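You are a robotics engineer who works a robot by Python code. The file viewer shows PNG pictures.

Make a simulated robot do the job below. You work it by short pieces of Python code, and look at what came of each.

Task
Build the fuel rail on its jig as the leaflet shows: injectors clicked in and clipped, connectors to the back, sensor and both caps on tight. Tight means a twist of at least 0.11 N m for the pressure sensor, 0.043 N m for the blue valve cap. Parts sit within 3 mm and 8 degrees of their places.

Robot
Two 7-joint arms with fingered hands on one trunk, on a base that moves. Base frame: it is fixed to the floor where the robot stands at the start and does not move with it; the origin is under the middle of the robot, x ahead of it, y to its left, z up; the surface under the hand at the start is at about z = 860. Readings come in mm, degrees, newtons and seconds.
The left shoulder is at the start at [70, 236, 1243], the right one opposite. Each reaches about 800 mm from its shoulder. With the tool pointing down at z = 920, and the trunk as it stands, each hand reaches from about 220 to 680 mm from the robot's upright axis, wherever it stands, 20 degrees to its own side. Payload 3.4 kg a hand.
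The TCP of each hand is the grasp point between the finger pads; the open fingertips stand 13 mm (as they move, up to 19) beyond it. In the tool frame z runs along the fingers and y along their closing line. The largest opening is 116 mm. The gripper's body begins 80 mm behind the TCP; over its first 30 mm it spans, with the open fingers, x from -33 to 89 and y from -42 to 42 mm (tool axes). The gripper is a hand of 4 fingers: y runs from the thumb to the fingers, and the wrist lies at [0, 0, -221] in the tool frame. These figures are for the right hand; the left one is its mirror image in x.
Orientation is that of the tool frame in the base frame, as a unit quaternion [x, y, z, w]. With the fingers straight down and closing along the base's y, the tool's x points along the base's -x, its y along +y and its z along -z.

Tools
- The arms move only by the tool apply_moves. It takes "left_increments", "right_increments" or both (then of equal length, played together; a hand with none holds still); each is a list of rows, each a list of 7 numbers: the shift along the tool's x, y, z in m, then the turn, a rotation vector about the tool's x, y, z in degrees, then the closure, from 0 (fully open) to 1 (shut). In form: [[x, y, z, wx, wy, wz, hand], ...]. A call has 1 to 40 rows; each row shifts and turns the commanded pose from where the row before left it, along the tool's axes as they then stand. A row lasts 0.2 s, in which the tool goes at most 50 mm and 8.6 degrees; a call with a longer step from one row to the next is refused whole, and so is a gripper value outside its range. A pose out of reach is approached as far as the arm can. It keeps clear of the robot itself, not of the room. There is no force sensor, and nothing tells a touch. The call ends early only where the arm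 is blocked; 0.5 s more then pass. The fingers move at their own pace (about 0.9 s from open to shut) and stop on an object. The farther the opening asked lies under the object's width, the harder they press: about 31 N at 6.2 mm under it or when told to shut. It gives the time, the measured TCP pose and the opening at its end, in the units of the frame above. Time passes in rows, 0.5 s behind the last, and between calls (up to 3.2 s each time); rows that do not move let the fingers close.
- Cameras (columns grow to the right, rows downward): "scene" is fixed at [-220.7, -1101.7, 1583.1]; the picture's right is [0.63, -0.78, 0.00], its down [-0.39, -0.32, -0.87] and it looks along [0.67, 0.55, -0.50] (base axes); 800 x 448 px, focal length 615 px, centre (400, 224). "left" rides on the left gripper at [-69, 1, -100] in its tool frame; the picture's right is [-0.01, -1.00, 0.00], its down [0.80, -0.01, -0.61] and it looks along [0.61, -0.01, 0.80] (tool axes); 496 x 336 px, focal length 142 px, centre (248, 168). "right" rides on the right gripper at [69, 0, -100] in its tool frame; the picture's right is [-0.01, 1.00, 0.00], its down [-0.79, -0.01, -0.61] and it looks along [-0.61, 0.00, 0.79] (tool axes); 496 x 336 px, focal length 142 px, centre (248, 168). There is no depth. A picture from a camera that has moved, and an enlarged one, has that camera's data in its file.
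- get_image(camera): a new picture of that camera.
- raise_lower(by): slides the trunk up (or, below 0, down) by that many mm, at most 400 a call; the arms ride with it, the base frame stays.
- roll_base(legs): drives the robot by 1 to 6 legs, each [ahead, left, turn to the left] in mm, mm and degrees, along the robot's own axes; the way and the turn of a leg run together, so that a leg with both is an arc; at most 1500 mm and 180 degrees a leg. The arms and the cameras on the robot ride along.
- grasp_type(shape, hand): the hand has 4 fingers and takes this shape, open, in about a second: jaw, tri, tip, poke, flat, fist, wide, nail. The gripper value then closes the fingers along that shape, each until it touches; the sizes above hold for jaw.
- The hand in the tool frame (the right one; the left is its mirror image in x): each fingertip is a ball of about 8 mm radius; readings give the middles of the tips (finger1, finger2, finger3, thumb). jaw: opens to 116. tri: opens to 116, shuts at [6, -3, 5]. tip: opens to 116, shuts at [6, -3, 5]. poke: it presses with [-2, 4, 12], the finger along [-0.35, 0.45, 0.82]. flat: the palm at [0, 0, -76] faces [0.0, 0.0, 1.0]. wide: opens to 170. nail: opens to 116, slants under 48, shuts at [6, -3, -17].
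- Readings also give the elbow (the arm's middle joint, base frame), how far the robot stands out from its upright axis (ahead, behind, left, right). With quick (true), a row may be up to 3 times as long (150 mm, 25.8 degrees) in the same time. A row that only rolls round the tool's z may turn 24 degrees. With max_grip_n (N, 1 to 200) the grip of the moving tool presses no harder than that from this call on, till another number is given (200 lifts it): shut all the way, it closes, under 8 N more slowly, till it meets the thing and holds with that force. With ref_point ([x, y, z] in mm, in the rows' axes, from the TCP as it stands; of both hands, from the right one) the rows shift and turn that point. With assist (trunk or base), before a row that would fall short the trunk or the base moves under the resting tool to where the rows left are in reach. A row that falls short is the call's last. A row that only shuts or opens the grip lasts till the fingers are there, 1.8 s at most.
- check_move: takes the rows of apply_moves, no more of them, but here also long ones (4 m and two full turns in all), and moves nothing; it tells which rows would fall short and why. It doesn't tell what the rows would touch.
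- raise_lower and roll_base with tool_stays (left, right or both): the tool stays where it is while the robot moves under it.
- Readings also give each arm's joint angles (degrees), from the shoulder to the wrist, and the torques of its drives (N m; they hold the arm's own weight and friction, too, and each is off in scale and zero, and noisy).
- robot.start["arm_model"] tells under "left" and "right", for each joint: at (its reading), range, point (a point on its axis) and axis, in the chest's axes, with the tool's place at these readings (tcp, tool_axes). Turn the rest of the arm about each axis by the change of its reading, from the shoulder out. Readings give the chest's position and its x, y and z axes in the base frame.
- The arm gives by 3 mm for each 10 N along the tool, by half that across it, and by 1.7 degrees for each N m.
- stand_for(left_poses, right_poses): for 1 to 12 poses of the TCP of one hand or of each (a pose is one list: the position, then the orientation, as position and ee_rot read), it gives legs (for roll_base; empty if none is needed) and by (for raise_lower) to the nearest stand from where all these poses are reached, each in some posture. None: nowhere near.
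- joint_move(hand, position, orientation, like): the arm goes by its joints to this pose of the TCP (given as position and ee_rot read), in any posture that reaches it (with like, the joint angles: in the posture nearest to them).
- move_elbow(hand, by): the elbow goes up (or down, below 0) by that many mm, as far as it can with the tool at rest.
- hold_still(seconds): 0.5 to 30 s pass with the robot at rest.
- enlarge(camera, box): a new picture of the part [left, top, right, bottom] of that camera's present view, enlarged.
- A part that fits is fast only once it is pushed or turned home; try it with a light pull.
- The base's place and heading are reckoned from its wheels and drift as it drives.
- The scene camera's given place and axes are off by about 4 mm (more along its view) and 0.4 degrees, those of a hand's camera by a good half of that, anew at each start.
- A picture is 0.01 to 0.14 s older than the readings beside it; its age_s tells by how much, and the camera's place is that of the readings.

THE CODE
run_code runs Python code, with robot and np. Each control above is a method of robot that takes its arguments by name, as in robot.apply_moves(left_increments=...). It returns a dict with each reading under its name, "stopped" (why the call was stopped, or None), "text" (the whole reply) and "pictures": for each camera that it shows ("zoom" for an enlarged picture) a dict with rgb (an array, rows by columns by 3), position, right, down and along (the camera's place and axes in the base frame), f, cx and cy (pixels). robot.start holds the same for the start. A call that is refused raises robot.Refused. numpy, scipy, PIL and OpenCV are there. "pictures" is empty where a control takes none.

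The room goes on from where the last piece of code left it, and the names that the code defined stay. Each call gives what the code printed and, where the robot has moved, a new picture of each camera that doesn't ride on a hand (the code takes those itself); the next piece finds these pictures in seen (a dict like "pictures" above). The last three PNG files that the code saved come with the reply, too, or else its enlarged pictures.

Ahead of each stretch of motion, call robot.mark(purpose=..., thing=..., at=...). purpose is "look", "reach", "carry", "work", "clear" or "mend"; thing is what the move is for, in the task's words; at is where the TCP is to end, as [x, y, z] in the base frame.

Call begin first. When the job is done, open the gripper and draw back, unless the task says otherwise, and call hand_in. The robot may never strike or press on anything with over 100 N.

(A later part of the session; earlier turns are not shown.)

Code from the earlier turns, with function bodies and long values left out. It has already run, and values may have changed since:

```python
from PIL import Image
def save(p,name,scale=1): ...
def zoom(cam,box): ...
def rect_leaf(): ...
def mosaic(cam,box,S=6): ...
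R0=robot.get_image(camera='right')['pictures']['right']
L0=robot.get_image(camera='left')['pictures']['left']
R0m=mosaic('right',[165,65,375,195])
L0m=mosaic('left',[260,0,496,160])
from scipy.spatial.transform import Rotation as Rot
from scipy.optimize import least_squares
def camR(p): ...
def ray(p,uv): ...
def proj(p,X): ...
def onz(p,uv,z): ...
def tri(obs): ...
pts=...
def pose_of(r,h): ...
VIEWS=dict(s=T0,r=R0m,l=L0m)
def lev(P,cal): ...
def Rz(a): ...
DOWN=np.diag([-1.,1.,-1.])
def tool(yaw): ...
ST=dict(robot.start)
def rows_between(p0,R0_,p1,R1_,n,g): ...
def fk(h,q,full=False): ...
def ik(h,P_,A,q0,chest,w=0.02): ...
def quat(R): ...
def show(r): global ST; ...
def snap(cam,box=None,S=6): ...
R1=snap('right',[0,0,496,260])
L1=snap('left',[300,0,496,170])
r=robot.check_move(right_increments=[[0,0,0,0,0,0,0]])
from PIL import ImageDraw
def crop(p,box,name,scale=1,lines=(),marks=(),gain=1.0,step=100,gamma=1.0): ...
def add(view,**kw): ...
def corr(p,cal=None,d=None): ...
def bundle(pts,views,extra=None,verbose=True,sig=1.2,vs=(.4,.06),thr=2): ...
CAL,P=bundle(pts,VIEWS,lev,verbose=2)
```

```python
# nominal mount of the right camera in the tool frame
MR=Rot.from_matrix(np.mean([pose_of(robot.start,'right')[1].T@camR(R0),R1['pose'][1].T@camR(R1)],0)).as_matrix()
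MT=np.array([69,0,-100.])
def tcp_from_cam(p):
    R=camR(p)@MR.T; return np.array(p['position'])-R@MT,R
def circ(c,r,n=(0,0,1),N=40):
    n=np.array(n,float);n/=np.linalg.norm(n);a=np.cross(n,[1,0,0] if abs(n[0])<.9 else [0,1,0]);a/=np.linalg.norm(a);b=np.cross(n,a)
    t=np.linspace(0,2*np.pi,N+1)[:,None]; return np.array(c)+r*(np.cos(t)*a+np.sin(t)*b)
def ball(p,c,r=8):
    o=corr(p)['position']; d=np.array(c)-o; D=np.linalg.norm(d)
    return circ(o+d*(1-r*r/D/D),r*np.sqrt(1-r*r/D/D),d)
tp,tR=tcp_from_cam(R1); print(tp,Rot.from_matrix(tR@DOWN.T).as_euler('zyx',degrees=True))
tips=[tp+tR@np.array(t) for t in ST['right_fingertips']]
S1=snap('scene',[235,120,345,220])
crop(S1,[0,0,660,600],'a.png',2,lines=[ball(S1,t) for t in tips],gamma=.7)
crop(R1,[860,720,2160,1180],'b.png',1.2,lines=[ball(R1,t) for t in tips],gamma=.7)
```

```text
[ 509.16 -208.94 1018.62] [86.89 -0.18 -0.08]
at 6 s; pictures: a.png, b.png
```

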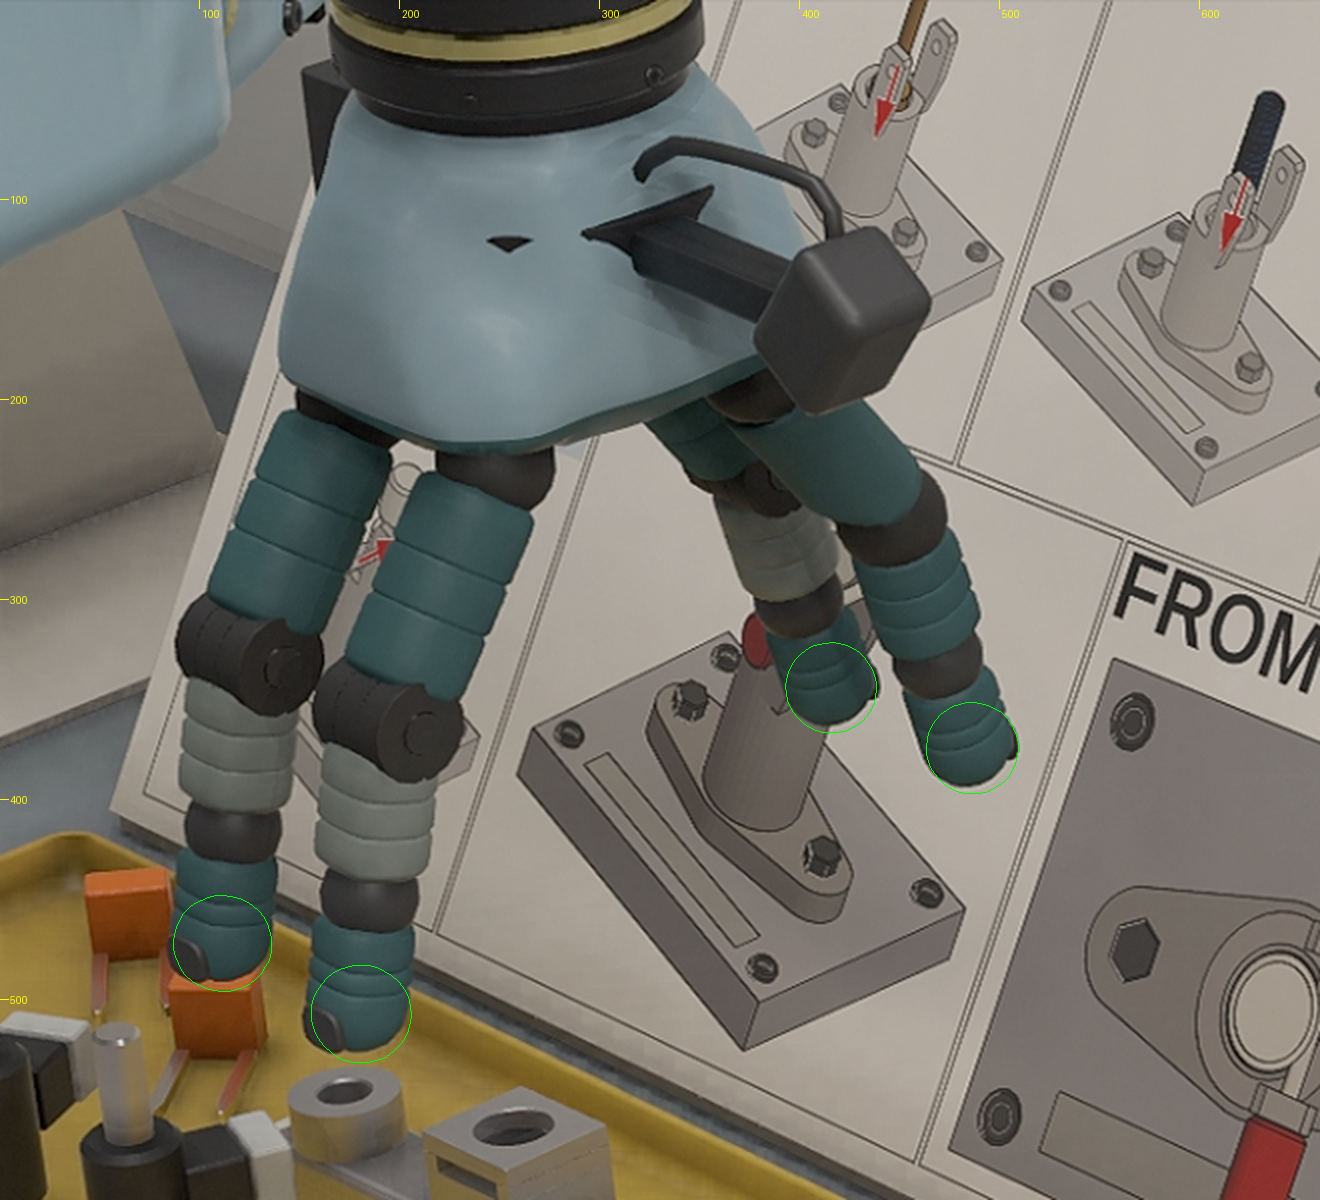

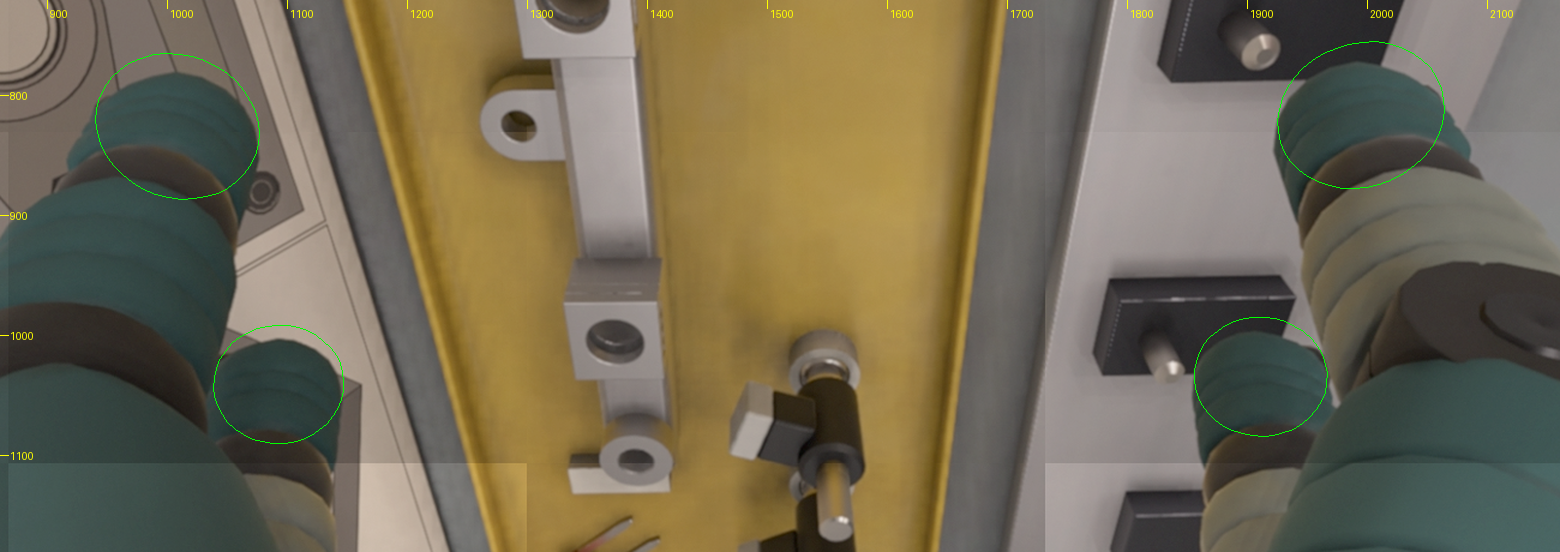

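```python
from scipy.spatial.transform import Slerp
CMD=[np.array([510,-209,1020.]),tool(87),0.0]
OFF=np.array([-0.8,0.1,-1.2])   # true minus commanded
def G(w): return float(np.clip(1-w/116.,0,1))
def plan(wps,start=None,blend=0):
    """wps: (p,R,g,v,w): straight pieces at v mm and w deg a row; corners rounded; gentle start and end"""
    p,R,g=start or CMD; K=[(0.,p,R,g)]; t=0
    for wp in wps:
        p1,R1_,g1=np.array(wp[0],float),wp[1],wp[2]; v=wp[3] if len(wp)>3 else 30; w=wp[4] if len(wp)>4 else 7
        if R1_ is None: R1_=R
        if g1 is None: g1=g
        t+=max(np.linalg.norm(p1-p)/v,np.degrees(Rot.from_matrix(R.T@R1_).magnitude())/w,abs(g1-g)/.25,.3); K.append((t,p1,R1_,g1)); p,R,g=p1,R1_,g1
    ts=np.array([k[0] for k in K]); sl=Slerp(ts,Rot.from_matrix([k[2] for k in K])); PP=np.array([k[1] for k in K]); GG=[k[3] for k in K]
    h=blend/2.; n=int(np.ceil(t+blend)); out=[]
    for i in range(1,n+1):
        c=-h+(t+2*h)*i/n; s=np.clip(c+np.linspace(-h,h,9),0,t)
        out.append((np.array([np.interp(s,ts,PP[:,j]).mean() for j in range(3)]),sl(s).mean().as_matrix(),float(np.interp(s,ts,GG).mean())))
    return out
def torows(poses,start=None):
    p,R,_=start or CMD; rows=[]
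    for pn,Rn,g in poses:
        rows.append([float(a) for a in R.T@(pn-p)/1000]+[float(a) for a in np.degrees(Rot.from_matrix(R.T@Rn).as_rotvec())]+[float(np.clip(g,0,1))]); p,R=pn,Rn
    return rows
def run(poses,check=True,quiet=False,**kw):
    global CMD,ST
    for i in range(0,len(poses),40):
        ch_=poses[i:i+40]; rows=torows(ch_)
        if check:
            c=robot.check_move(right_increments=rows)['text']
            if 'every row is in reach' not in c: print(c); raise Exception('not in reach')
        r=robot.apply_moves(right_increments=rows,**kw); CMD=list(ch_[-1]); ST=r
        if r['stopped']: print(r['text']); raise Exception('stopped')
    if not quiet: show(r)
    return r
def go(wps,blend=1.5,**kw): return run(plan(wps,blend=blend),**kw)
def grip(g,n=None,**kw):
    if n: kw['max_grip_n']=n
    return run([(CMD[0],CMD[1],g)],check=False,**kw)
def true_tcp(verbose=True):
    p=robot.get_image(camera='right')['pictures']['right']; tp,tR=tcp_from_cam(p)
    if verbose: print('tcp',tp,'minus cmd',tp-CMD[0],'rot err',np.degrees(Rot.from_matrix(tR@CMD[1].T).as_rotvec()))
    return tp,tR
v=P['cup1']-P['cup3']; v/=np.linalg.norm(v); u=np.cross(v,[0,0,1]);u/=np.linalg.norm(u); w=np.cross(u,v)
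Rg=np.stack([-v,-u,-w],1); c2=(P['cup1']+P['cup2']+P['cup3'])/3
pg=c2-23*w; print(pg,u,v,w)
robot.mark(purpose='reach',thing='fuel rail',at=list(pg))
go([(pg+55*w-OFF,Rg,G(46),30),(pg-OFF,Rg,G(46),14)]); true_tcp()
R2=snap('right',[120,0,380,230]); save(R2,'a.png',.7)
```

```text
[ 547.98 -211.06  889.76] [ 1.   -0.05  0.  ] [ 0.05  1.   -0.04] [0.   0.04 1.  ]
stopped None; time 8.5; right_position [549.0, -210.9, 889.3]; right_grip_width 45.7; right_joint angles [82.5, 52.1, -103.0, 78.0, -92.7, 71.6, 30.4]; right_joint torques [11.3, 0.54, 3.64, 0.18, -0.19, -0.12, -0.07]; right_fingertips [[18.4, 31.1, 4.9], [-19.0, 31.0, 5.2], [-18.5, -31.8, 4.6], [18.8, -31.3, 5.1]]; yaw/tilt [87.01  0.3  -2.18]
tcp [ 548.4  -209.73  889.24] minus cmd [-0.38  1.43 -1.72] rot err [ 0.12  0.32 -0.12]
at 9 s; pictures: scene, a.png
```

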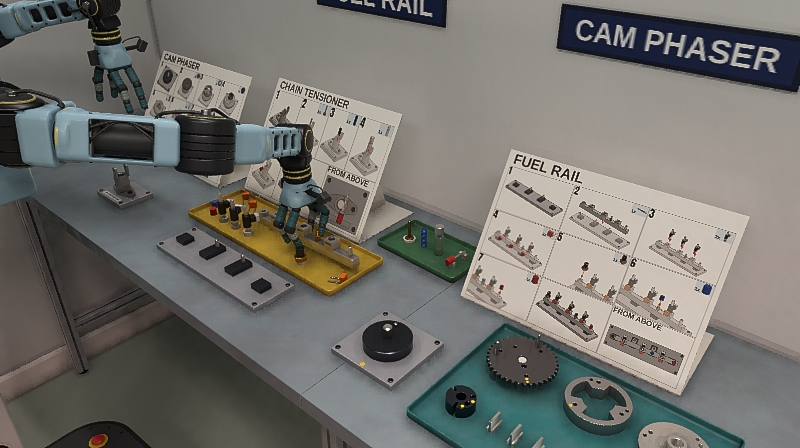

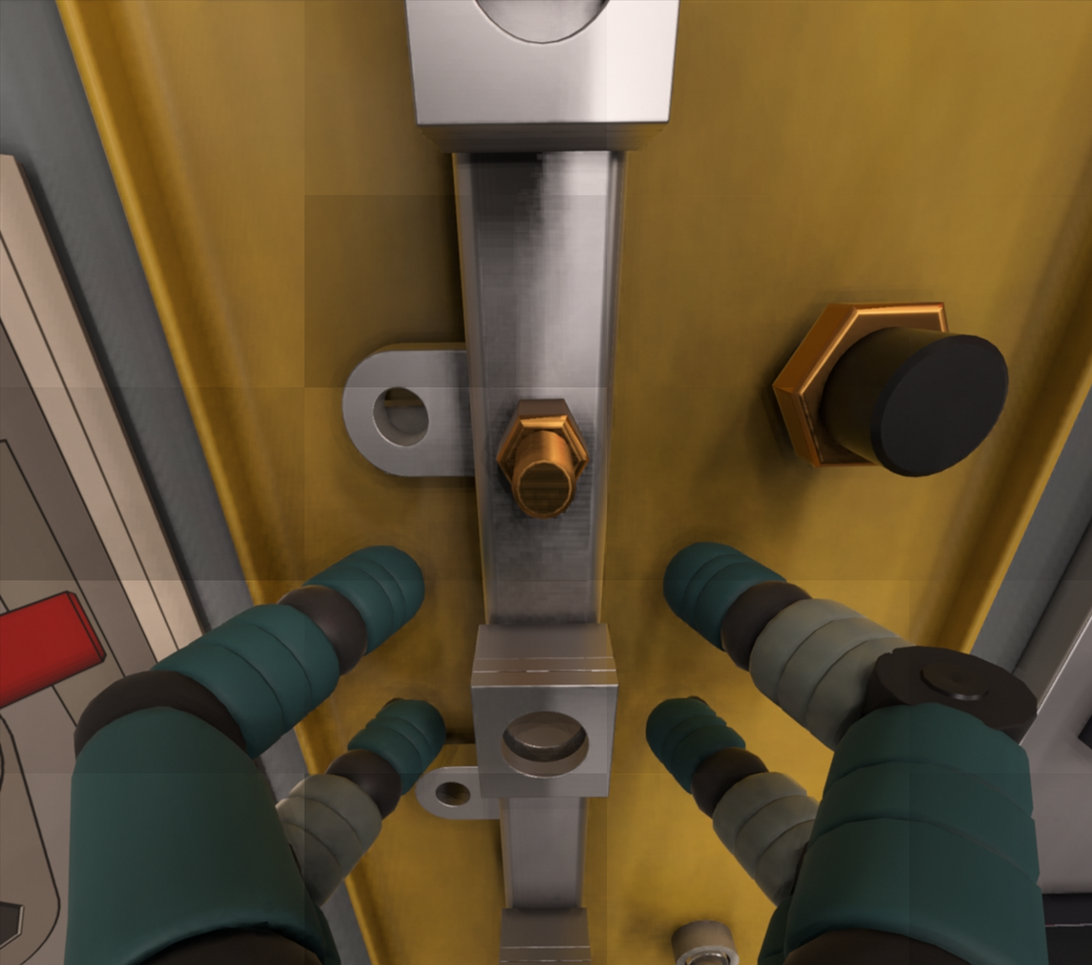

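```python
VIEWS['R2']=R2
def addS(view,s,org=(0,0),**kw): add(view,**{k:(org[0]+a/s,org[1]+b/s) for k,(a,b) in kw.items()})
addS('R2',.7,c3pp=(417,124),c3mp=(669,122),c2pm=(472,686),c2mm=(617,685),c2pp=(480,796),c2mp=(608,796),cup2=(545,746),tabB=(401,417),tabA=(452,793),valve=(544,489),sens=(944,406))
CAL,P=bundle(pts,VIEWS,lev,vs=(.7,.12))
for k in ['cup1','cup2','cup3','tabA','tabB','valve','boss','pinA','pinB','s_pm','s_pp','s_mp','s_mm']: print(k,P[k])
r=grip(1.0,n=28)
robot.mark(purpose='carry',thing='fuel rail',at=[377,-138,900])
go([(CMD[0]+[0,0,25],None,None,12),(CMD[0]+[0,0,80],tool(87.5),None,25)])
R3=snap('right',[120,0,380,230]); save(R3,'a.png',.7)
```

```text
{'scene': array([1.16, 1.39, 0.73, 0.13, 0.1 , 0.11]), 'right': array([-0.88,  0.76, -0.61, -0.13,  0.  , -0.01]), 'left': array([-1.58, -0.4 ,  0.9 ,  0.03, -0.06, -0.  ]), 'old': array([ 0.04, -0.98,  0.07])}
{'r': array([ 0.07, -0.26, -0.46, -0.  ,  0.05,  0.02]), 'l': array([-0.07,  0.21, -0.37, -0.01, -0.03, -0.04]), 'R1': array([ 0.44,  0.41,  0.46,  0.05,  0.01, -0.05]), 'L1': array([0.08, 0.06, 0.26, 0.03, 0.02, 0.03]), 'R2': array([-0.55, -0.38,  0.14,  0.06, -0.01,  0.03])}
pinA [403.4 -93.4 901.6] {'R1': [0.1, 2.4]}
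pinB [ 400.4 -184.4  902. ] {'L1': [0.2, 2.5]}
c3pp [ 556.  -287.9  914.8] {'s': [-2.8, 0.8]}
cup1 [ 552.88 -119.59  909.34]
cup2 [ 548.05 -209.33  912.39]
cup3 [ 543.31 -299.94  916.5 ]
tabA [ 574.32 -166.95  878.29]
tabB [ 568.97 -258.15  884.15]
valve [ 545.85 -254.39  918.21]
boss [555.83 -65.16 897.32]
pinA [403.35 -93.45 901.58]
pinB [ 400.43 -184.36  902.04]
s_pm [343.43  29.05 873.52]
s_pp [424.94  25.94 873.49]
s_mp [ 412.39 -304.08  873.59]
s_mm [ 331.1  -300.99  873.53]
stopped None; time 10.8; right_position [549.7, -210.2, 889.8]; right_grip_width 18.0; right_joint angles [82.5, 52.3, -103.0, 78.2, -92.6, 71.6, 30.4]; right_joint torques [13.86, 1.2, 5.05, 0.35, -0.18, 0.07, -0.09]; right_fingertips [[19.4, 16.3, 4.0], [-18.9, 16.0, 4.7], [-19.0, -15.4, 3.9], [18.9, -15.8, 3.1]]; yaw/tilt [86.84  0.38 -2.1 ]
stopped None; time 13.3; right_position [548.9, -211.9, 970.8]; right_grip_width 18.2; right_joint angles [89.7, 56.9, -98.7, 83.6, -89.4, 81.1, 29.5]; right_joint torques [12.75, 0.38, 5.4, 0.32, -0.14, -0.14, -0.09]; right_fingertips [[19.4, 16.3, 4.0], [-18.9, 16.0, 4.7], [-19.0, -15.4, 3.9], [18.9, -15.8, 3.1]]; yaw/tilt [87.25  0.17 -0.16]
at 13 s; pictures: scene, a.png
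```

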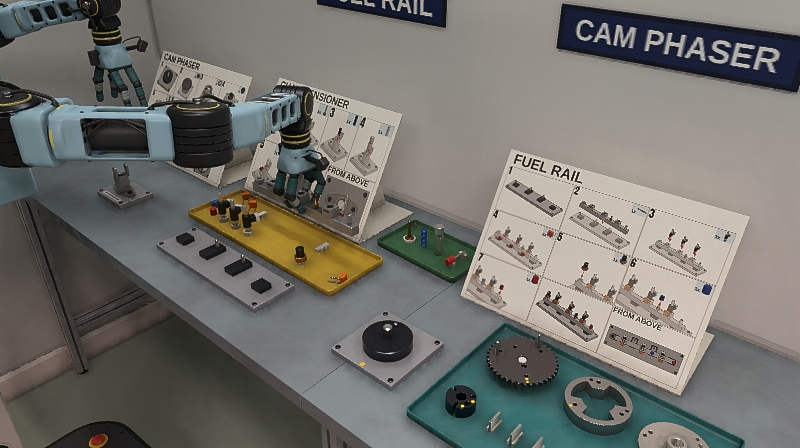

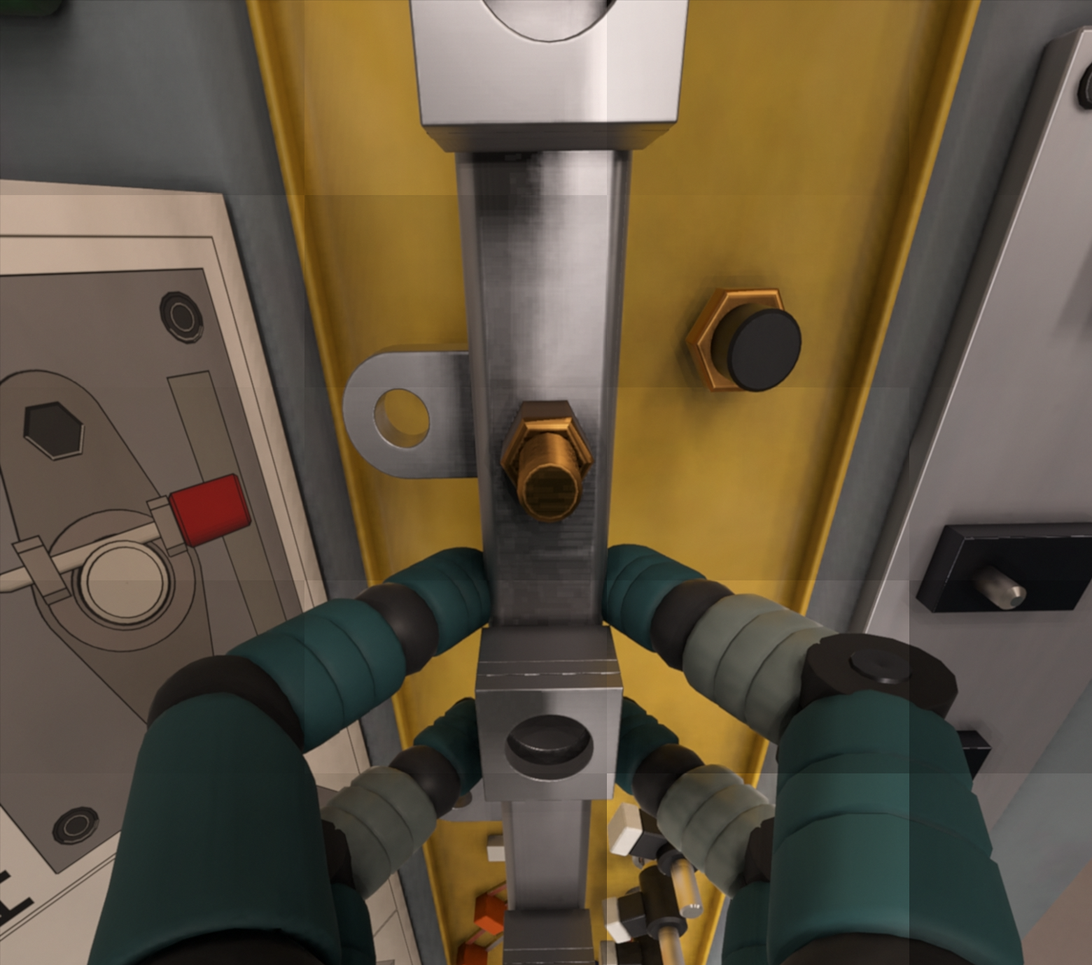

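```python
def rigid(A,B):
    A=np.array(A);B=np.array(B);R,_=Rot.align_vectors(B-B.mean(0),A-A.mean(0)); R=R.as_matrix(); return B.mean(0)-R@A.mean(0),R
RAIL={}
for i,vv in((1,90.3),(2,0),(3,-90.3)):
    RAIL[f'cup{i}']=np.array([0,vv,0.])
    for a,sa in(('p',1),('m',-1)):
        for b,sb in(('p',1),('m',-1)): RAIL[f'c{i}{a}{b}']=np.array([11.9*sa,vv+12.9*sb,0.])
t_,R_=rigid([RAIL[k] for k in RAIL],[P[k] for k in RAIL])
for k in ['tabA','tabB','valve','boss','cup1','cup3','c2pp','c3mm']: print(k,R_.T@(P[k]-t_))
print(Rot.from_matrix(R_).as_euler('zyx',degrees=True))
def fitpose(model,obs,t0,R0_,prior=(20,10),sig=1.2,free=None):
    """obs: list of (view,{name:uv})"""
    def res(x):
        R=Rot.from_rotvec(np.radians(x[3:])).as_matrix()@R0_; out=[]
        for vw,o in obs:
            cv=corr(vw) if 'name' in vw else vw
            for k,uv in o.items(): out+=list((proj(cv,t0+x[:3]+R@np.array(model[k]))-uv)/sig)
        pr=np.array(prior,float); pr=np.repeat(pr,3) if len(pr)==2 else pr
        return np.r_[out,x/pr]
    s=least_squares(res,np.zeros(6),loss='soft_l1',f_scale=2)
    print('fit rms px',np.sqrt(np.mean(s.fun[:-6]**2))*sig,'max',np.abs(s.fun[:-6]).max()*sig)
    return t0+s.x[:3],Rot.from_rotvec(np.radians(s.x[3:])).as_matrix()@R0_
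def sc(s,org=(0,0),**kw): return {k:(org[0]+a/s,org[1]+b/s) for k,(a,b) in kw.items()}
def eul(R): return Rot.from_matrix(R).as_euler('zyx',degrees=True)
```

```text
tabA [ 24.71  45.24 -31.92]
tabB [ 24.03 -46.28 -29.63]
valve [ -0.05 -45.05   3.94]
boss [  0.44 145.11  -9.53]
cup1 [ 0.08 90.18  0.35]
cup3 [ -0.14 -90.56   0.45]
c2pp [12.15 13.21 -0.43]
c3mm [ -12.11 -103.25    0.34]
[-2.97  1.46 -2.16]
at 13 s; pictures: none, as the robot has not moved
```

```python
RAIL.update(tabA=np.array([24.3,45.4,-31.5]),tabB=np.array([24.3,-45.4,-31.5]),valve=np.array([0,-45.2,4.]),boss=np.array([0,145.1,-9.8]))
o3=sc(.7,c3pp=(421,123),c3mp=(679,121),c2pm=(475,689),c2mm=(621,688),c2pp=(483,799),c2mp=(612,799),cup2=(549,749),tabB=(401,420),valve=(549,492))
R3['d']=None
tr,Rr=fitpose(RAIL,[(R3,o3)],CMD[0]+[0,0,23],Rz(-2.5))
tp,tR=tcp_from_cam(R3)
H=(tR.T@(tr-tp),tR.T@Rr); print(H[0],eul(tool(90)@H[1]))
JY=-2.1; RJ=Rz(JY); uj,vj=RJ[:,0],RJ[:,1]
railT=(P['pinA']+P['pinB'])/2-24.3*uj; railT[2]=884.4+38
def hand_for(t,R,H): 
    Rt=R@H[1].T; return t-Rt@H[0],Rt
pt,Rt=hand_for(railT,RJ,H); print(pt,eul(Rt@DOWN.T))
robot.mark(purpose='carry',thing='fuel rail',at=list(pt))
go([(pt+[20,0,70]-OFF,Rt,None,35),(pt+[0,0,45]-OFF,Rt,None,20),(pt+[0,0,24]-OFF,Rt,None,12)],blend=2)
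R4=snap('right',[120,0,380,230]); save(R4,'a.png',.7)
S4=snap('scene',[150,200,300,310]); save(S4,'b.png',1.5)
```

```text
fit rms px 1.3510135156876468 max 3.162497839566413
[  0.53   0.38 -24.  ] [ 0.05  0.19 -0.78]
[ 378.1  -137.17  898.41] [87.85 -0.22  0.78]
stopped None; time 16.1; right_position [379.3, -136.1, 925.4]; right_grip_width 18.2; right_joint angles [84.1, 75.2, -104.3, 128.5, -103.7, 74.8, 57.7]; right_joint torques [7.89, 0.28, 4.27, 1.43, -0.11, -0.14, -0.13]; right_fingertips [[19.4, 16.3, 4.0], [-18.9, 16.0, 4.7], [-19.0, -15.4, 3.9], [18.9, -15.8, 3.1]]; yaw/tilt [87.73 -0.18  0.81]
at 16 s; pictures: scene, a.png, b.png
```

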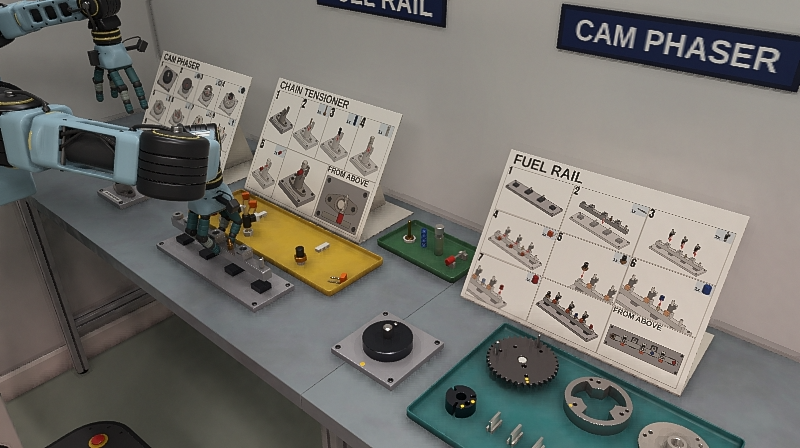

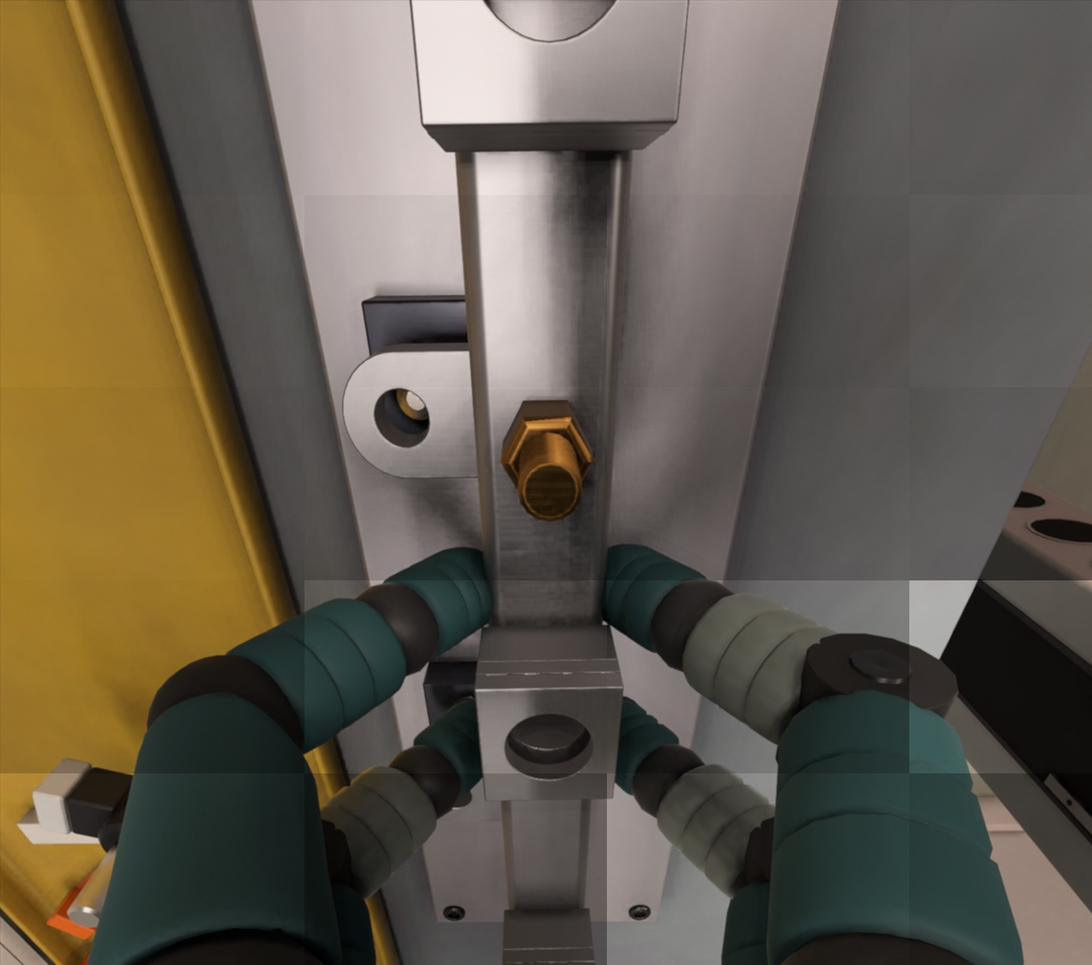

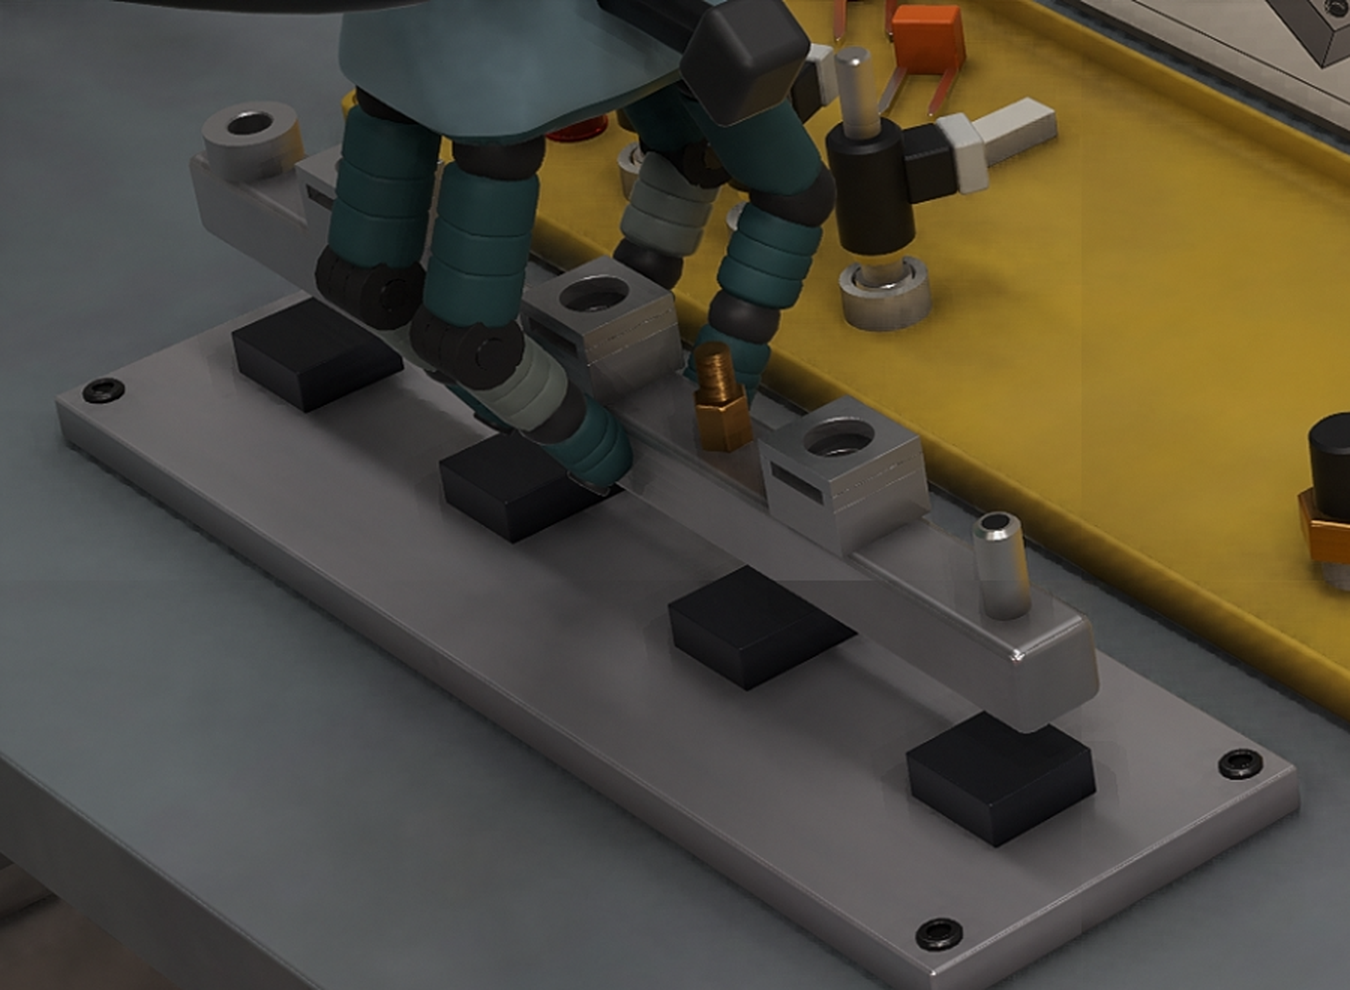

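```python
def jointfit(model,obs,known,t0,R0_,prior=(20,10),sig=1.2,vs=(1.0,.25)):
    """obs: [(view,{model pts})], known: [(view,{world pts in P})]; hand views get a free small pose error"""
    hv=[]
    for vw,_ in list(obs)+list(known):
        if vw['name']!='scene' and not any(vw is a for a in hv): hv.append(vw)
    def cvw(vw,x):
        for i,a in enumerate(hv):
            if a is vw: return corr(vw,None,x[6+6*i:12+6*i])
        return corr(vw)
    pr=np.array(prior,float); pr=np.repeat(pr,3) if len(pr)==2 else pr
    def res(x):
        R=Rot.from_rotvec(np.radians(x[3:6])).as_matrix()@R0_; out=[]
        for vw,o in obs:
            cv=cvw(vw,x)
            for k,uv in o.items(): out+=list((proj(cv,t0+x[:3]+R@np.array(model[k]))-uv)/sig)
        for vw,o in known:
            cv=cvw(vw,x)
            for k,uv in o.items(): out+=list((proj(cv,P[k])-uv)/sig)
        return np.r_[out,x[:6]/pr,x[6:]/np.tile([vs[0]]*3+[vs[1]]*3,len(hv))]
    s=least_squares(res,np.zeros(6+6*len(hv)),loss='soft_l1',f_scale=2); n=len(s.x)
    names=[k for _,o in list(obs)+list(known) for k in o]; e=s.fun[:-n].reshape(-1,2)*sig
    print('fit rms px %.2f'%np.sqrt(np.mean(e**2)),{k:np.round(a,1).tolist() for k,a in zip(names,e) if np.abs(a).max()>2.5})
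    for i,a in enumerate(hv): a['d']=s.x[6+6*i:12+6*i]; print(' cam delta',a['d'])
    return t0+s.x[:3],Rot.from_rotvec(np.radians(s.x[3:6])).as_matrix()@R0_
oS=sc(1.5,c3mp=(759,437),c3pp=(847,397),c3pm=(919,433),c3mm=(833,476),cup3=(839,436),cup2=(594,293),c2pp=(603,257),c2pm=(673,291),c2mm=(585,333),boss=(249,123),valve=(711,348))
tr,Rr=jointfit(RAIL,[(R4,o3),(S4,oS)],[(R4,sc(.7,pinB=(415,402),s_pp=(454,913),s_pm=(640,912))),(S4,sc(1.5,s_pm=(103,389),s_mp=(1240,762),s_mm=(939,932)))],railT+[0,0,24],RJ)
print(tr-railT,eul(Rr))
for a,b in(('tabA','pinA'),('tabB','pinB')): print(tr+Rr@RAIL[a]-P[b])
```

```text
fit rms px 1.27 {'c2mm': [3.6, -0.5], 'c3pp': [0.8, -3.0], 'c2pp': [2.7, -2.0]}
 cam delta [-0.22 -0.27  0.54  0.09 -0.18 -0.01]
[ 0.2  -0.14 24.96] [-2.21 -0.12  0.21]
[ 0.56 -0.16 14.5 ]
[-0.02  0.01 13.7 ]
at 16 s; pictures: none, as the robot has not moved
```

```python
dR=RJ@Rr.T; dR=Rot.from_rotvec(Rot.from_matrix(dR).as_rotvec()*0.7).as_matrix()
p0=CMD[0].copy()
go([(p0+[-.25,.1,-6],dR@CMD[1],None,5),(p0+[-.25,.1,-27],None,None,5)],blend=1)
R5=snap('right',[120,0,380,230]); save(R5,'a.png',.7)
S5=snap('scene',[150,200,300,310]); save(S5,'b.png',1.5)
```

```text
stopped None; time 17.9; right_position [378.7, -136.7, 902.1]; right_grip_width 18.3; right_joint angles [87.3, 73.4, -111.1, 126.6, -105.1, 71.1, 58.2]; right_joint torques [5.18, -1.14, 0.99, 0.85, 0.04, -0.93, -0.11]; right_fingertips [[19.4, 16.3, 4.0], [-18.9, 16.0, 4.7], [-19.0, -15.4, 3.9], [18.9, -15.8, 3.1]]; yaw/tilt [87.73 -0.1   0.73]
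at 18 s; pictures: scene, a.png, b.png
```

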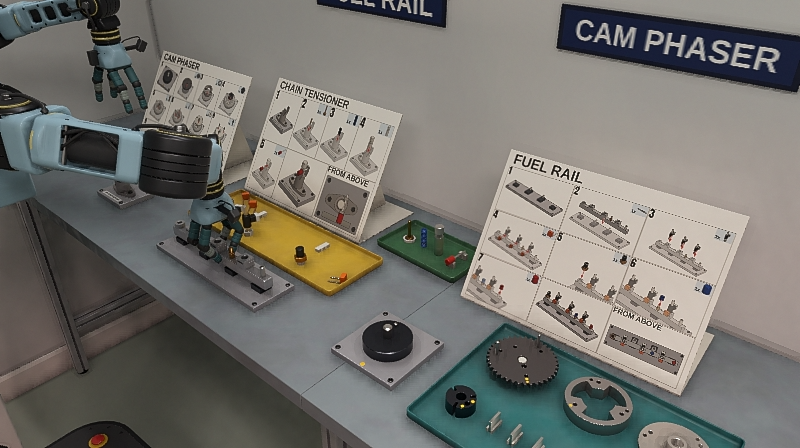

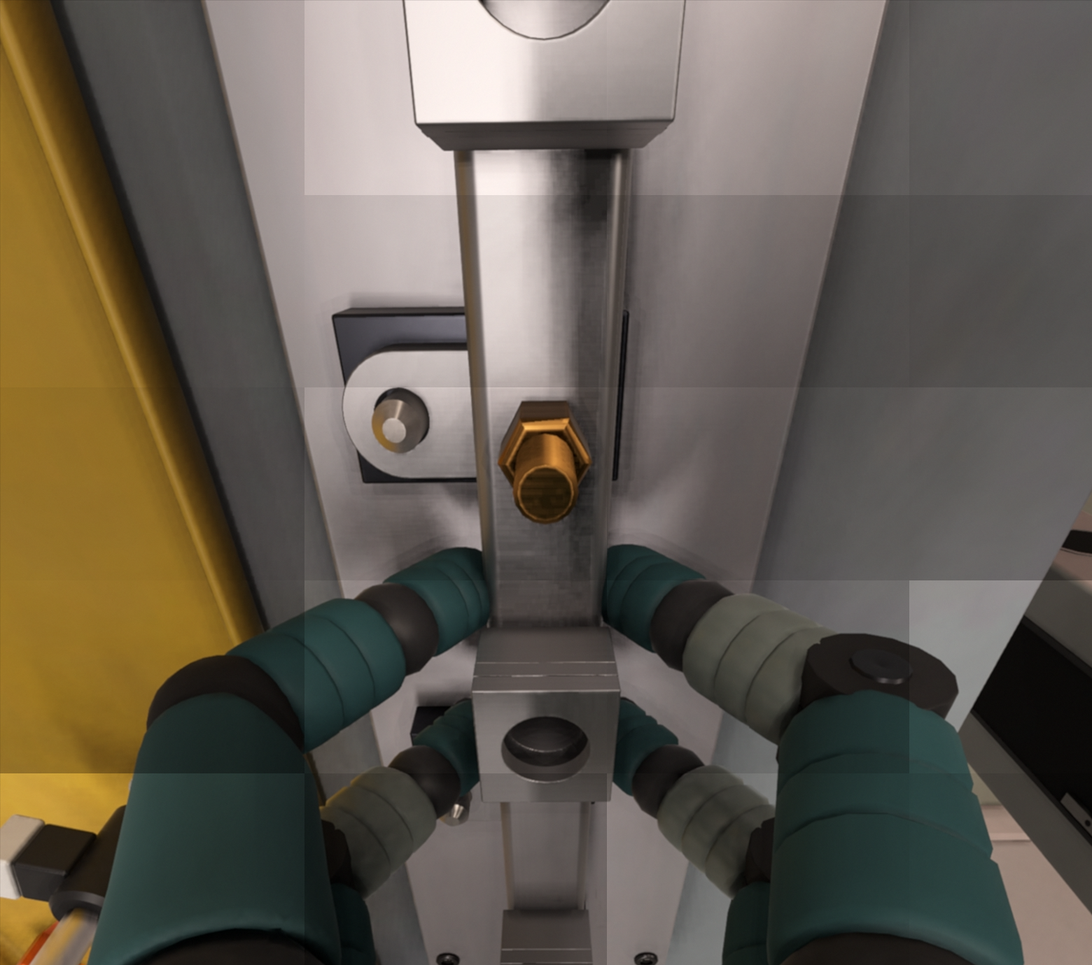

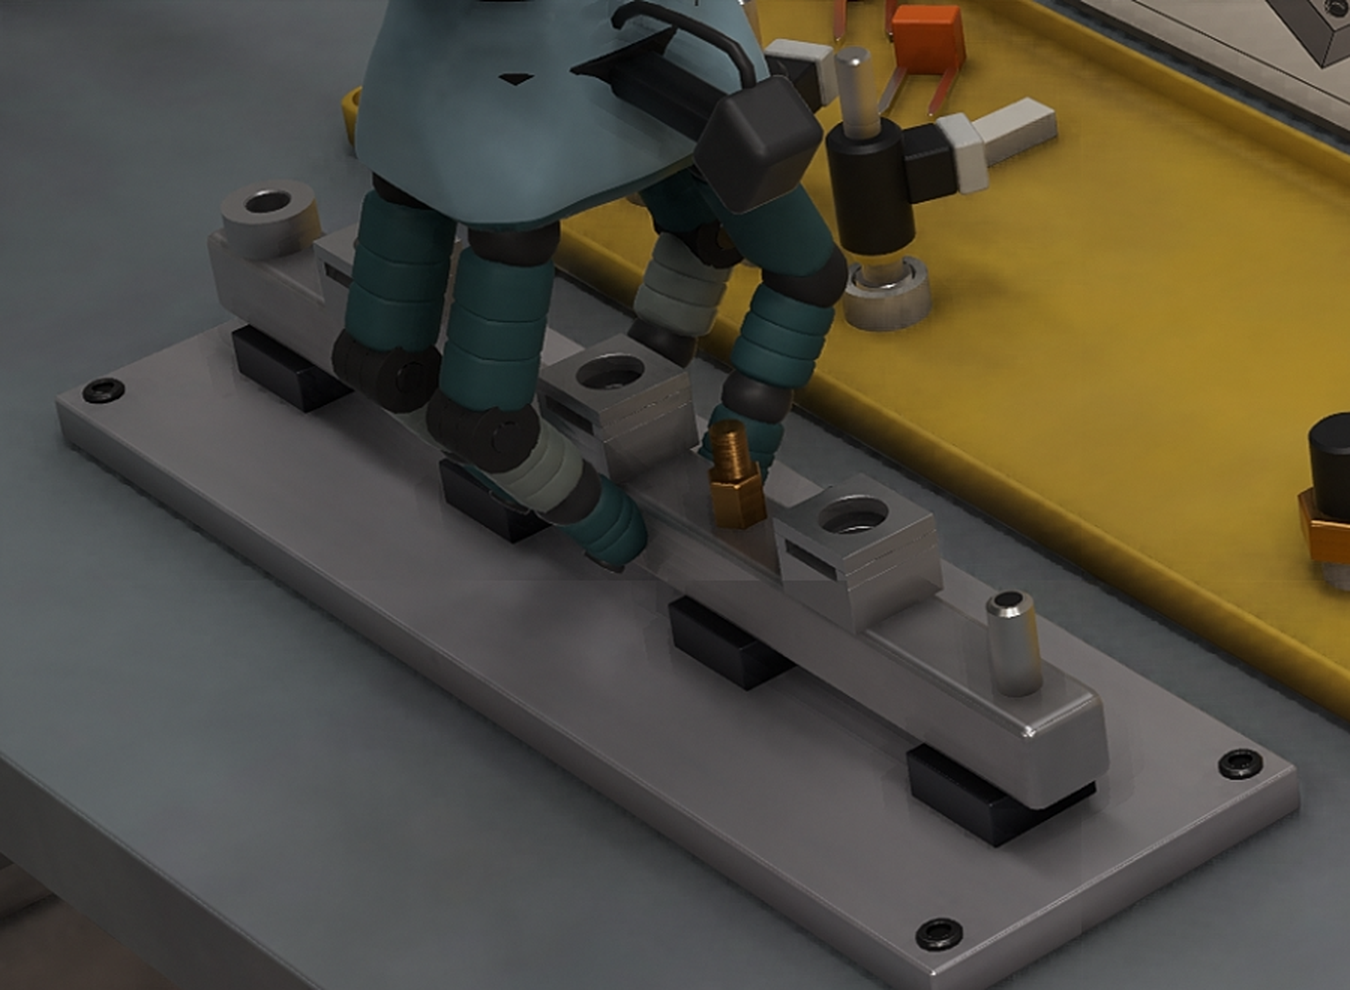

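```python
oS=sc(1.5,c3mp=(773,515),c3pp=(861,475),c3pm=(932,511),c3mm=(846,554),cup3=(853,514),cup2=(610,371),c2pp=(619,336),c2pm=(688,369),c2mm=(601,411),boss=(267,201),valve=(727,427))
o5=sc(.7,c3pp=(415,123),c3mp=(675,120),c2pm=(472,691),c2mm=(618,690),c2pp=(480,801),c2mp=(610,801),cup2=(546,751),valve=(545,494))
tr,Rr=jointfit(RAIL,[(R5,o5),(S5,oS)],[(R5,sc(.7,pinB=(394,429),s_pp=(448,961),s_pm=(646,960)))],railT,RJ)
print(tr,tr-railT,eul(Rr))
def onplane(p,uv,pt,n):
    o,d=ray(p,uv); return o+d*((pt-o)@n)/(d@n)
cs=corr(S5)
for uv in [(1030,733),(1038,808),(219,302),(900,733)]:
    X=onplane(cs,np.array(uv)/1.5,tr-10*Rr[:,0],Rr[:,0]); print(uv,X,Rr.T@(X-tr))
print('slot',[Rr.T@(onplane(cs,np.array(uv)/1.5,tr-12*Rr[:,0],Rr[:,0])-tr) for uv in[(785,540),(835,567),(836,581),(787,554)]])
def wrench(r,r0):
    q=np.array(r['right_joint angles']); p_,A,J=fk('right',q,1)
    Jm=np.array([np.r_[np.cross(a,(p_-pt)/1000),a] for pt,a in J])
    dt=np.array(r['right_joint torques'])-np.array(r0['right_joint torques'] if isinstance(r0,dict) else r0)
    W=np.diag([1/.4]*4+[1/.05]*3)
    A_=np.vstack([W@Jm,np.diag([0,0,0,1/.3,1/.3,1/.3])]); return np.linalg.lstsq(A_,np.r_[W@dt,np.zeros(6)],rcond=None)[0]
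print(wrench(ST,[7.89, 0.28, 4.27, 1.43, -0.11, -0.14, -0.13]))
```

```text
fit rms px 1.33 {'c2pm': [-2.6, -1.2], 'c2mm': [4.1, -0.2], 'c3pp': [0.7, -3.0]}
 cam delta [ 0.2   0.41  0.4   0.06 -0.09  0.09]
[ 378.69 -137.63  926.14] [1.08 0.38 3.74] [-2.15  0.34 -0.1 ]
(1030, 733) [ 362.53 -298.25  906.27] [ -10.   -161.07  -20.25]
(1038, 808) [ 362.44 -297.65  886.63] [ -10.   -160.44  -39.89]
(219, 302) [374.48  23.01 886.44] [-10.   160.45 -39.44]
(900, 733) [ 364.24 -249.25  883.63] [ -10.  -112.   -42.8]
slot [array([-12.  , -81.16,  -4.99]), array([-12.  , -99.26,  -4.19]), array([-12.  , -98.84,  -7.97]), array([-12.  , -81.1 ,  -8.64])]
[  2.18   3.63 -13.49  -0.04   0.14  -0.02]
at 18 s; pictures: none, as the robot has not moved
```

```python
def box3(t,R,lo,hi):
    c=[t+R@np.array([x,y,z]) for z in(lo[2],hi[2]) for x,y in((lo[0],lo[1]),(hi[0],lo[1]),(hi[0],hi[1]),(lo[0],hi[1]))]
    return [[c[0],c[1],c[2],c[3],c[0]],[c[4],c[5],c[6],c[7],c[4]]]+[[c[i],c[i+4]] for i in range(4)]
a=crop(S5,[560,420,780,590],None,4,gamma=.55,step=0)
b=crop(S5,[560,420,780,590],None,4,gamma=.55,step=0,lines=box3(tr,RJ,(-10,-161,-41.6),(10,161,-20))+[([P[k] for k in('b4pm','b4mm','b4mp','b4pp','b4pm')],(255,0,0))])
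def side(ims,name):
    W=sum(i.width for i in ims);H_=max(i.height for i in ims);o=Image.new('RGB',(W,H_));x=0
    for i in ims:o.paste(i,(x,0));x+=i.width
    o.save(name)
side([a,b],'a.png')
```

```text
at 18 s; pictures: a.png
```

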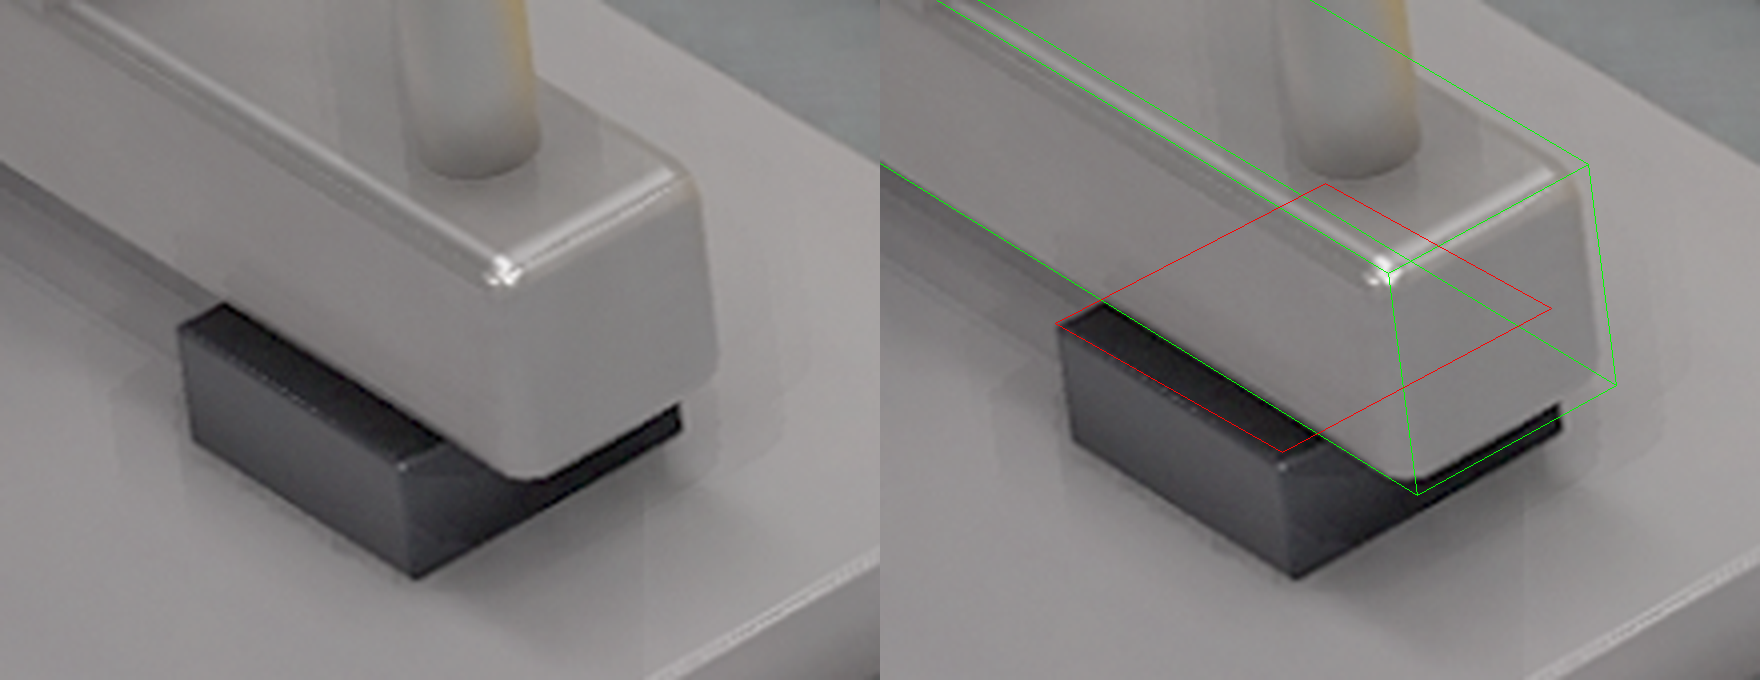

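```python
robot.mark(purpose='clear',thing='fuel rail',at=[400,-125,985])
p0=CMD[0].copy()
run([(p0+[0,0,2.5],CMD[1],G(30)),(p0+[0,0,3],CMD[1],G(40))]+plan([(p0+[0,0,45],None,G(55),20),((440,-105,995),tool(85),G(80),30)],start=(p0+[0,0,3],CMD[1],G(40)),blend=2))
robot.mark(purpose='reach',thing='first injector',at=[498,-77,930])
r=robot.grasp_type(shape='tri',hand='right'); CMD[2]=0.; show(r); print(r['right_shape'])
R6=snap('right',[0,0,496,260]); save(R6,'a.png',.5)
S6=snap('scene',[150,120,330,310]); save(S6,'b.png',1.2)
```

```text
stopped None; time 21.8; right_position [439.7, -105.9, 994.4]; right_grip_width 80.8; right_joint angles [95.2, 62.7, -100.3, 117.8, -90.5, 83.7, 60.1]; right_joint torques [8.78, -0.13, 3.95, 0.07, -0.12, -0.08, -0.12]; right_fingertips [[19.1, 48.0, 5.1], [-19.8, 47.4, 5.2], [-18.9, -48.8, 5.5], [19.2, -47.9, 4.6]]; yaw/tilt [85.06  0.08  0.08]
stopped None; time 22.7; right_position [439.8, -106.1, 994.3]; right_grip_width 113.7; right_joint angles [95.2, 62.7, -100.3, 117.8, -90.5, 83.7, 60.1]; right_joint torques [9.38, -0.63, 4.07, 0.3, -0.07, -0.04, -0.09]; right_fingertips [[18.9, 64.7, 4.9], [-17.9, 64.9, 4.2], [-19.4, -65.6, 5.1], [18.7, -66.5, 4.0]]; yaw/tilt [85.06  0.08  0.08]
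tri
at 23 s; pictures: scene, a.png, b.png
```

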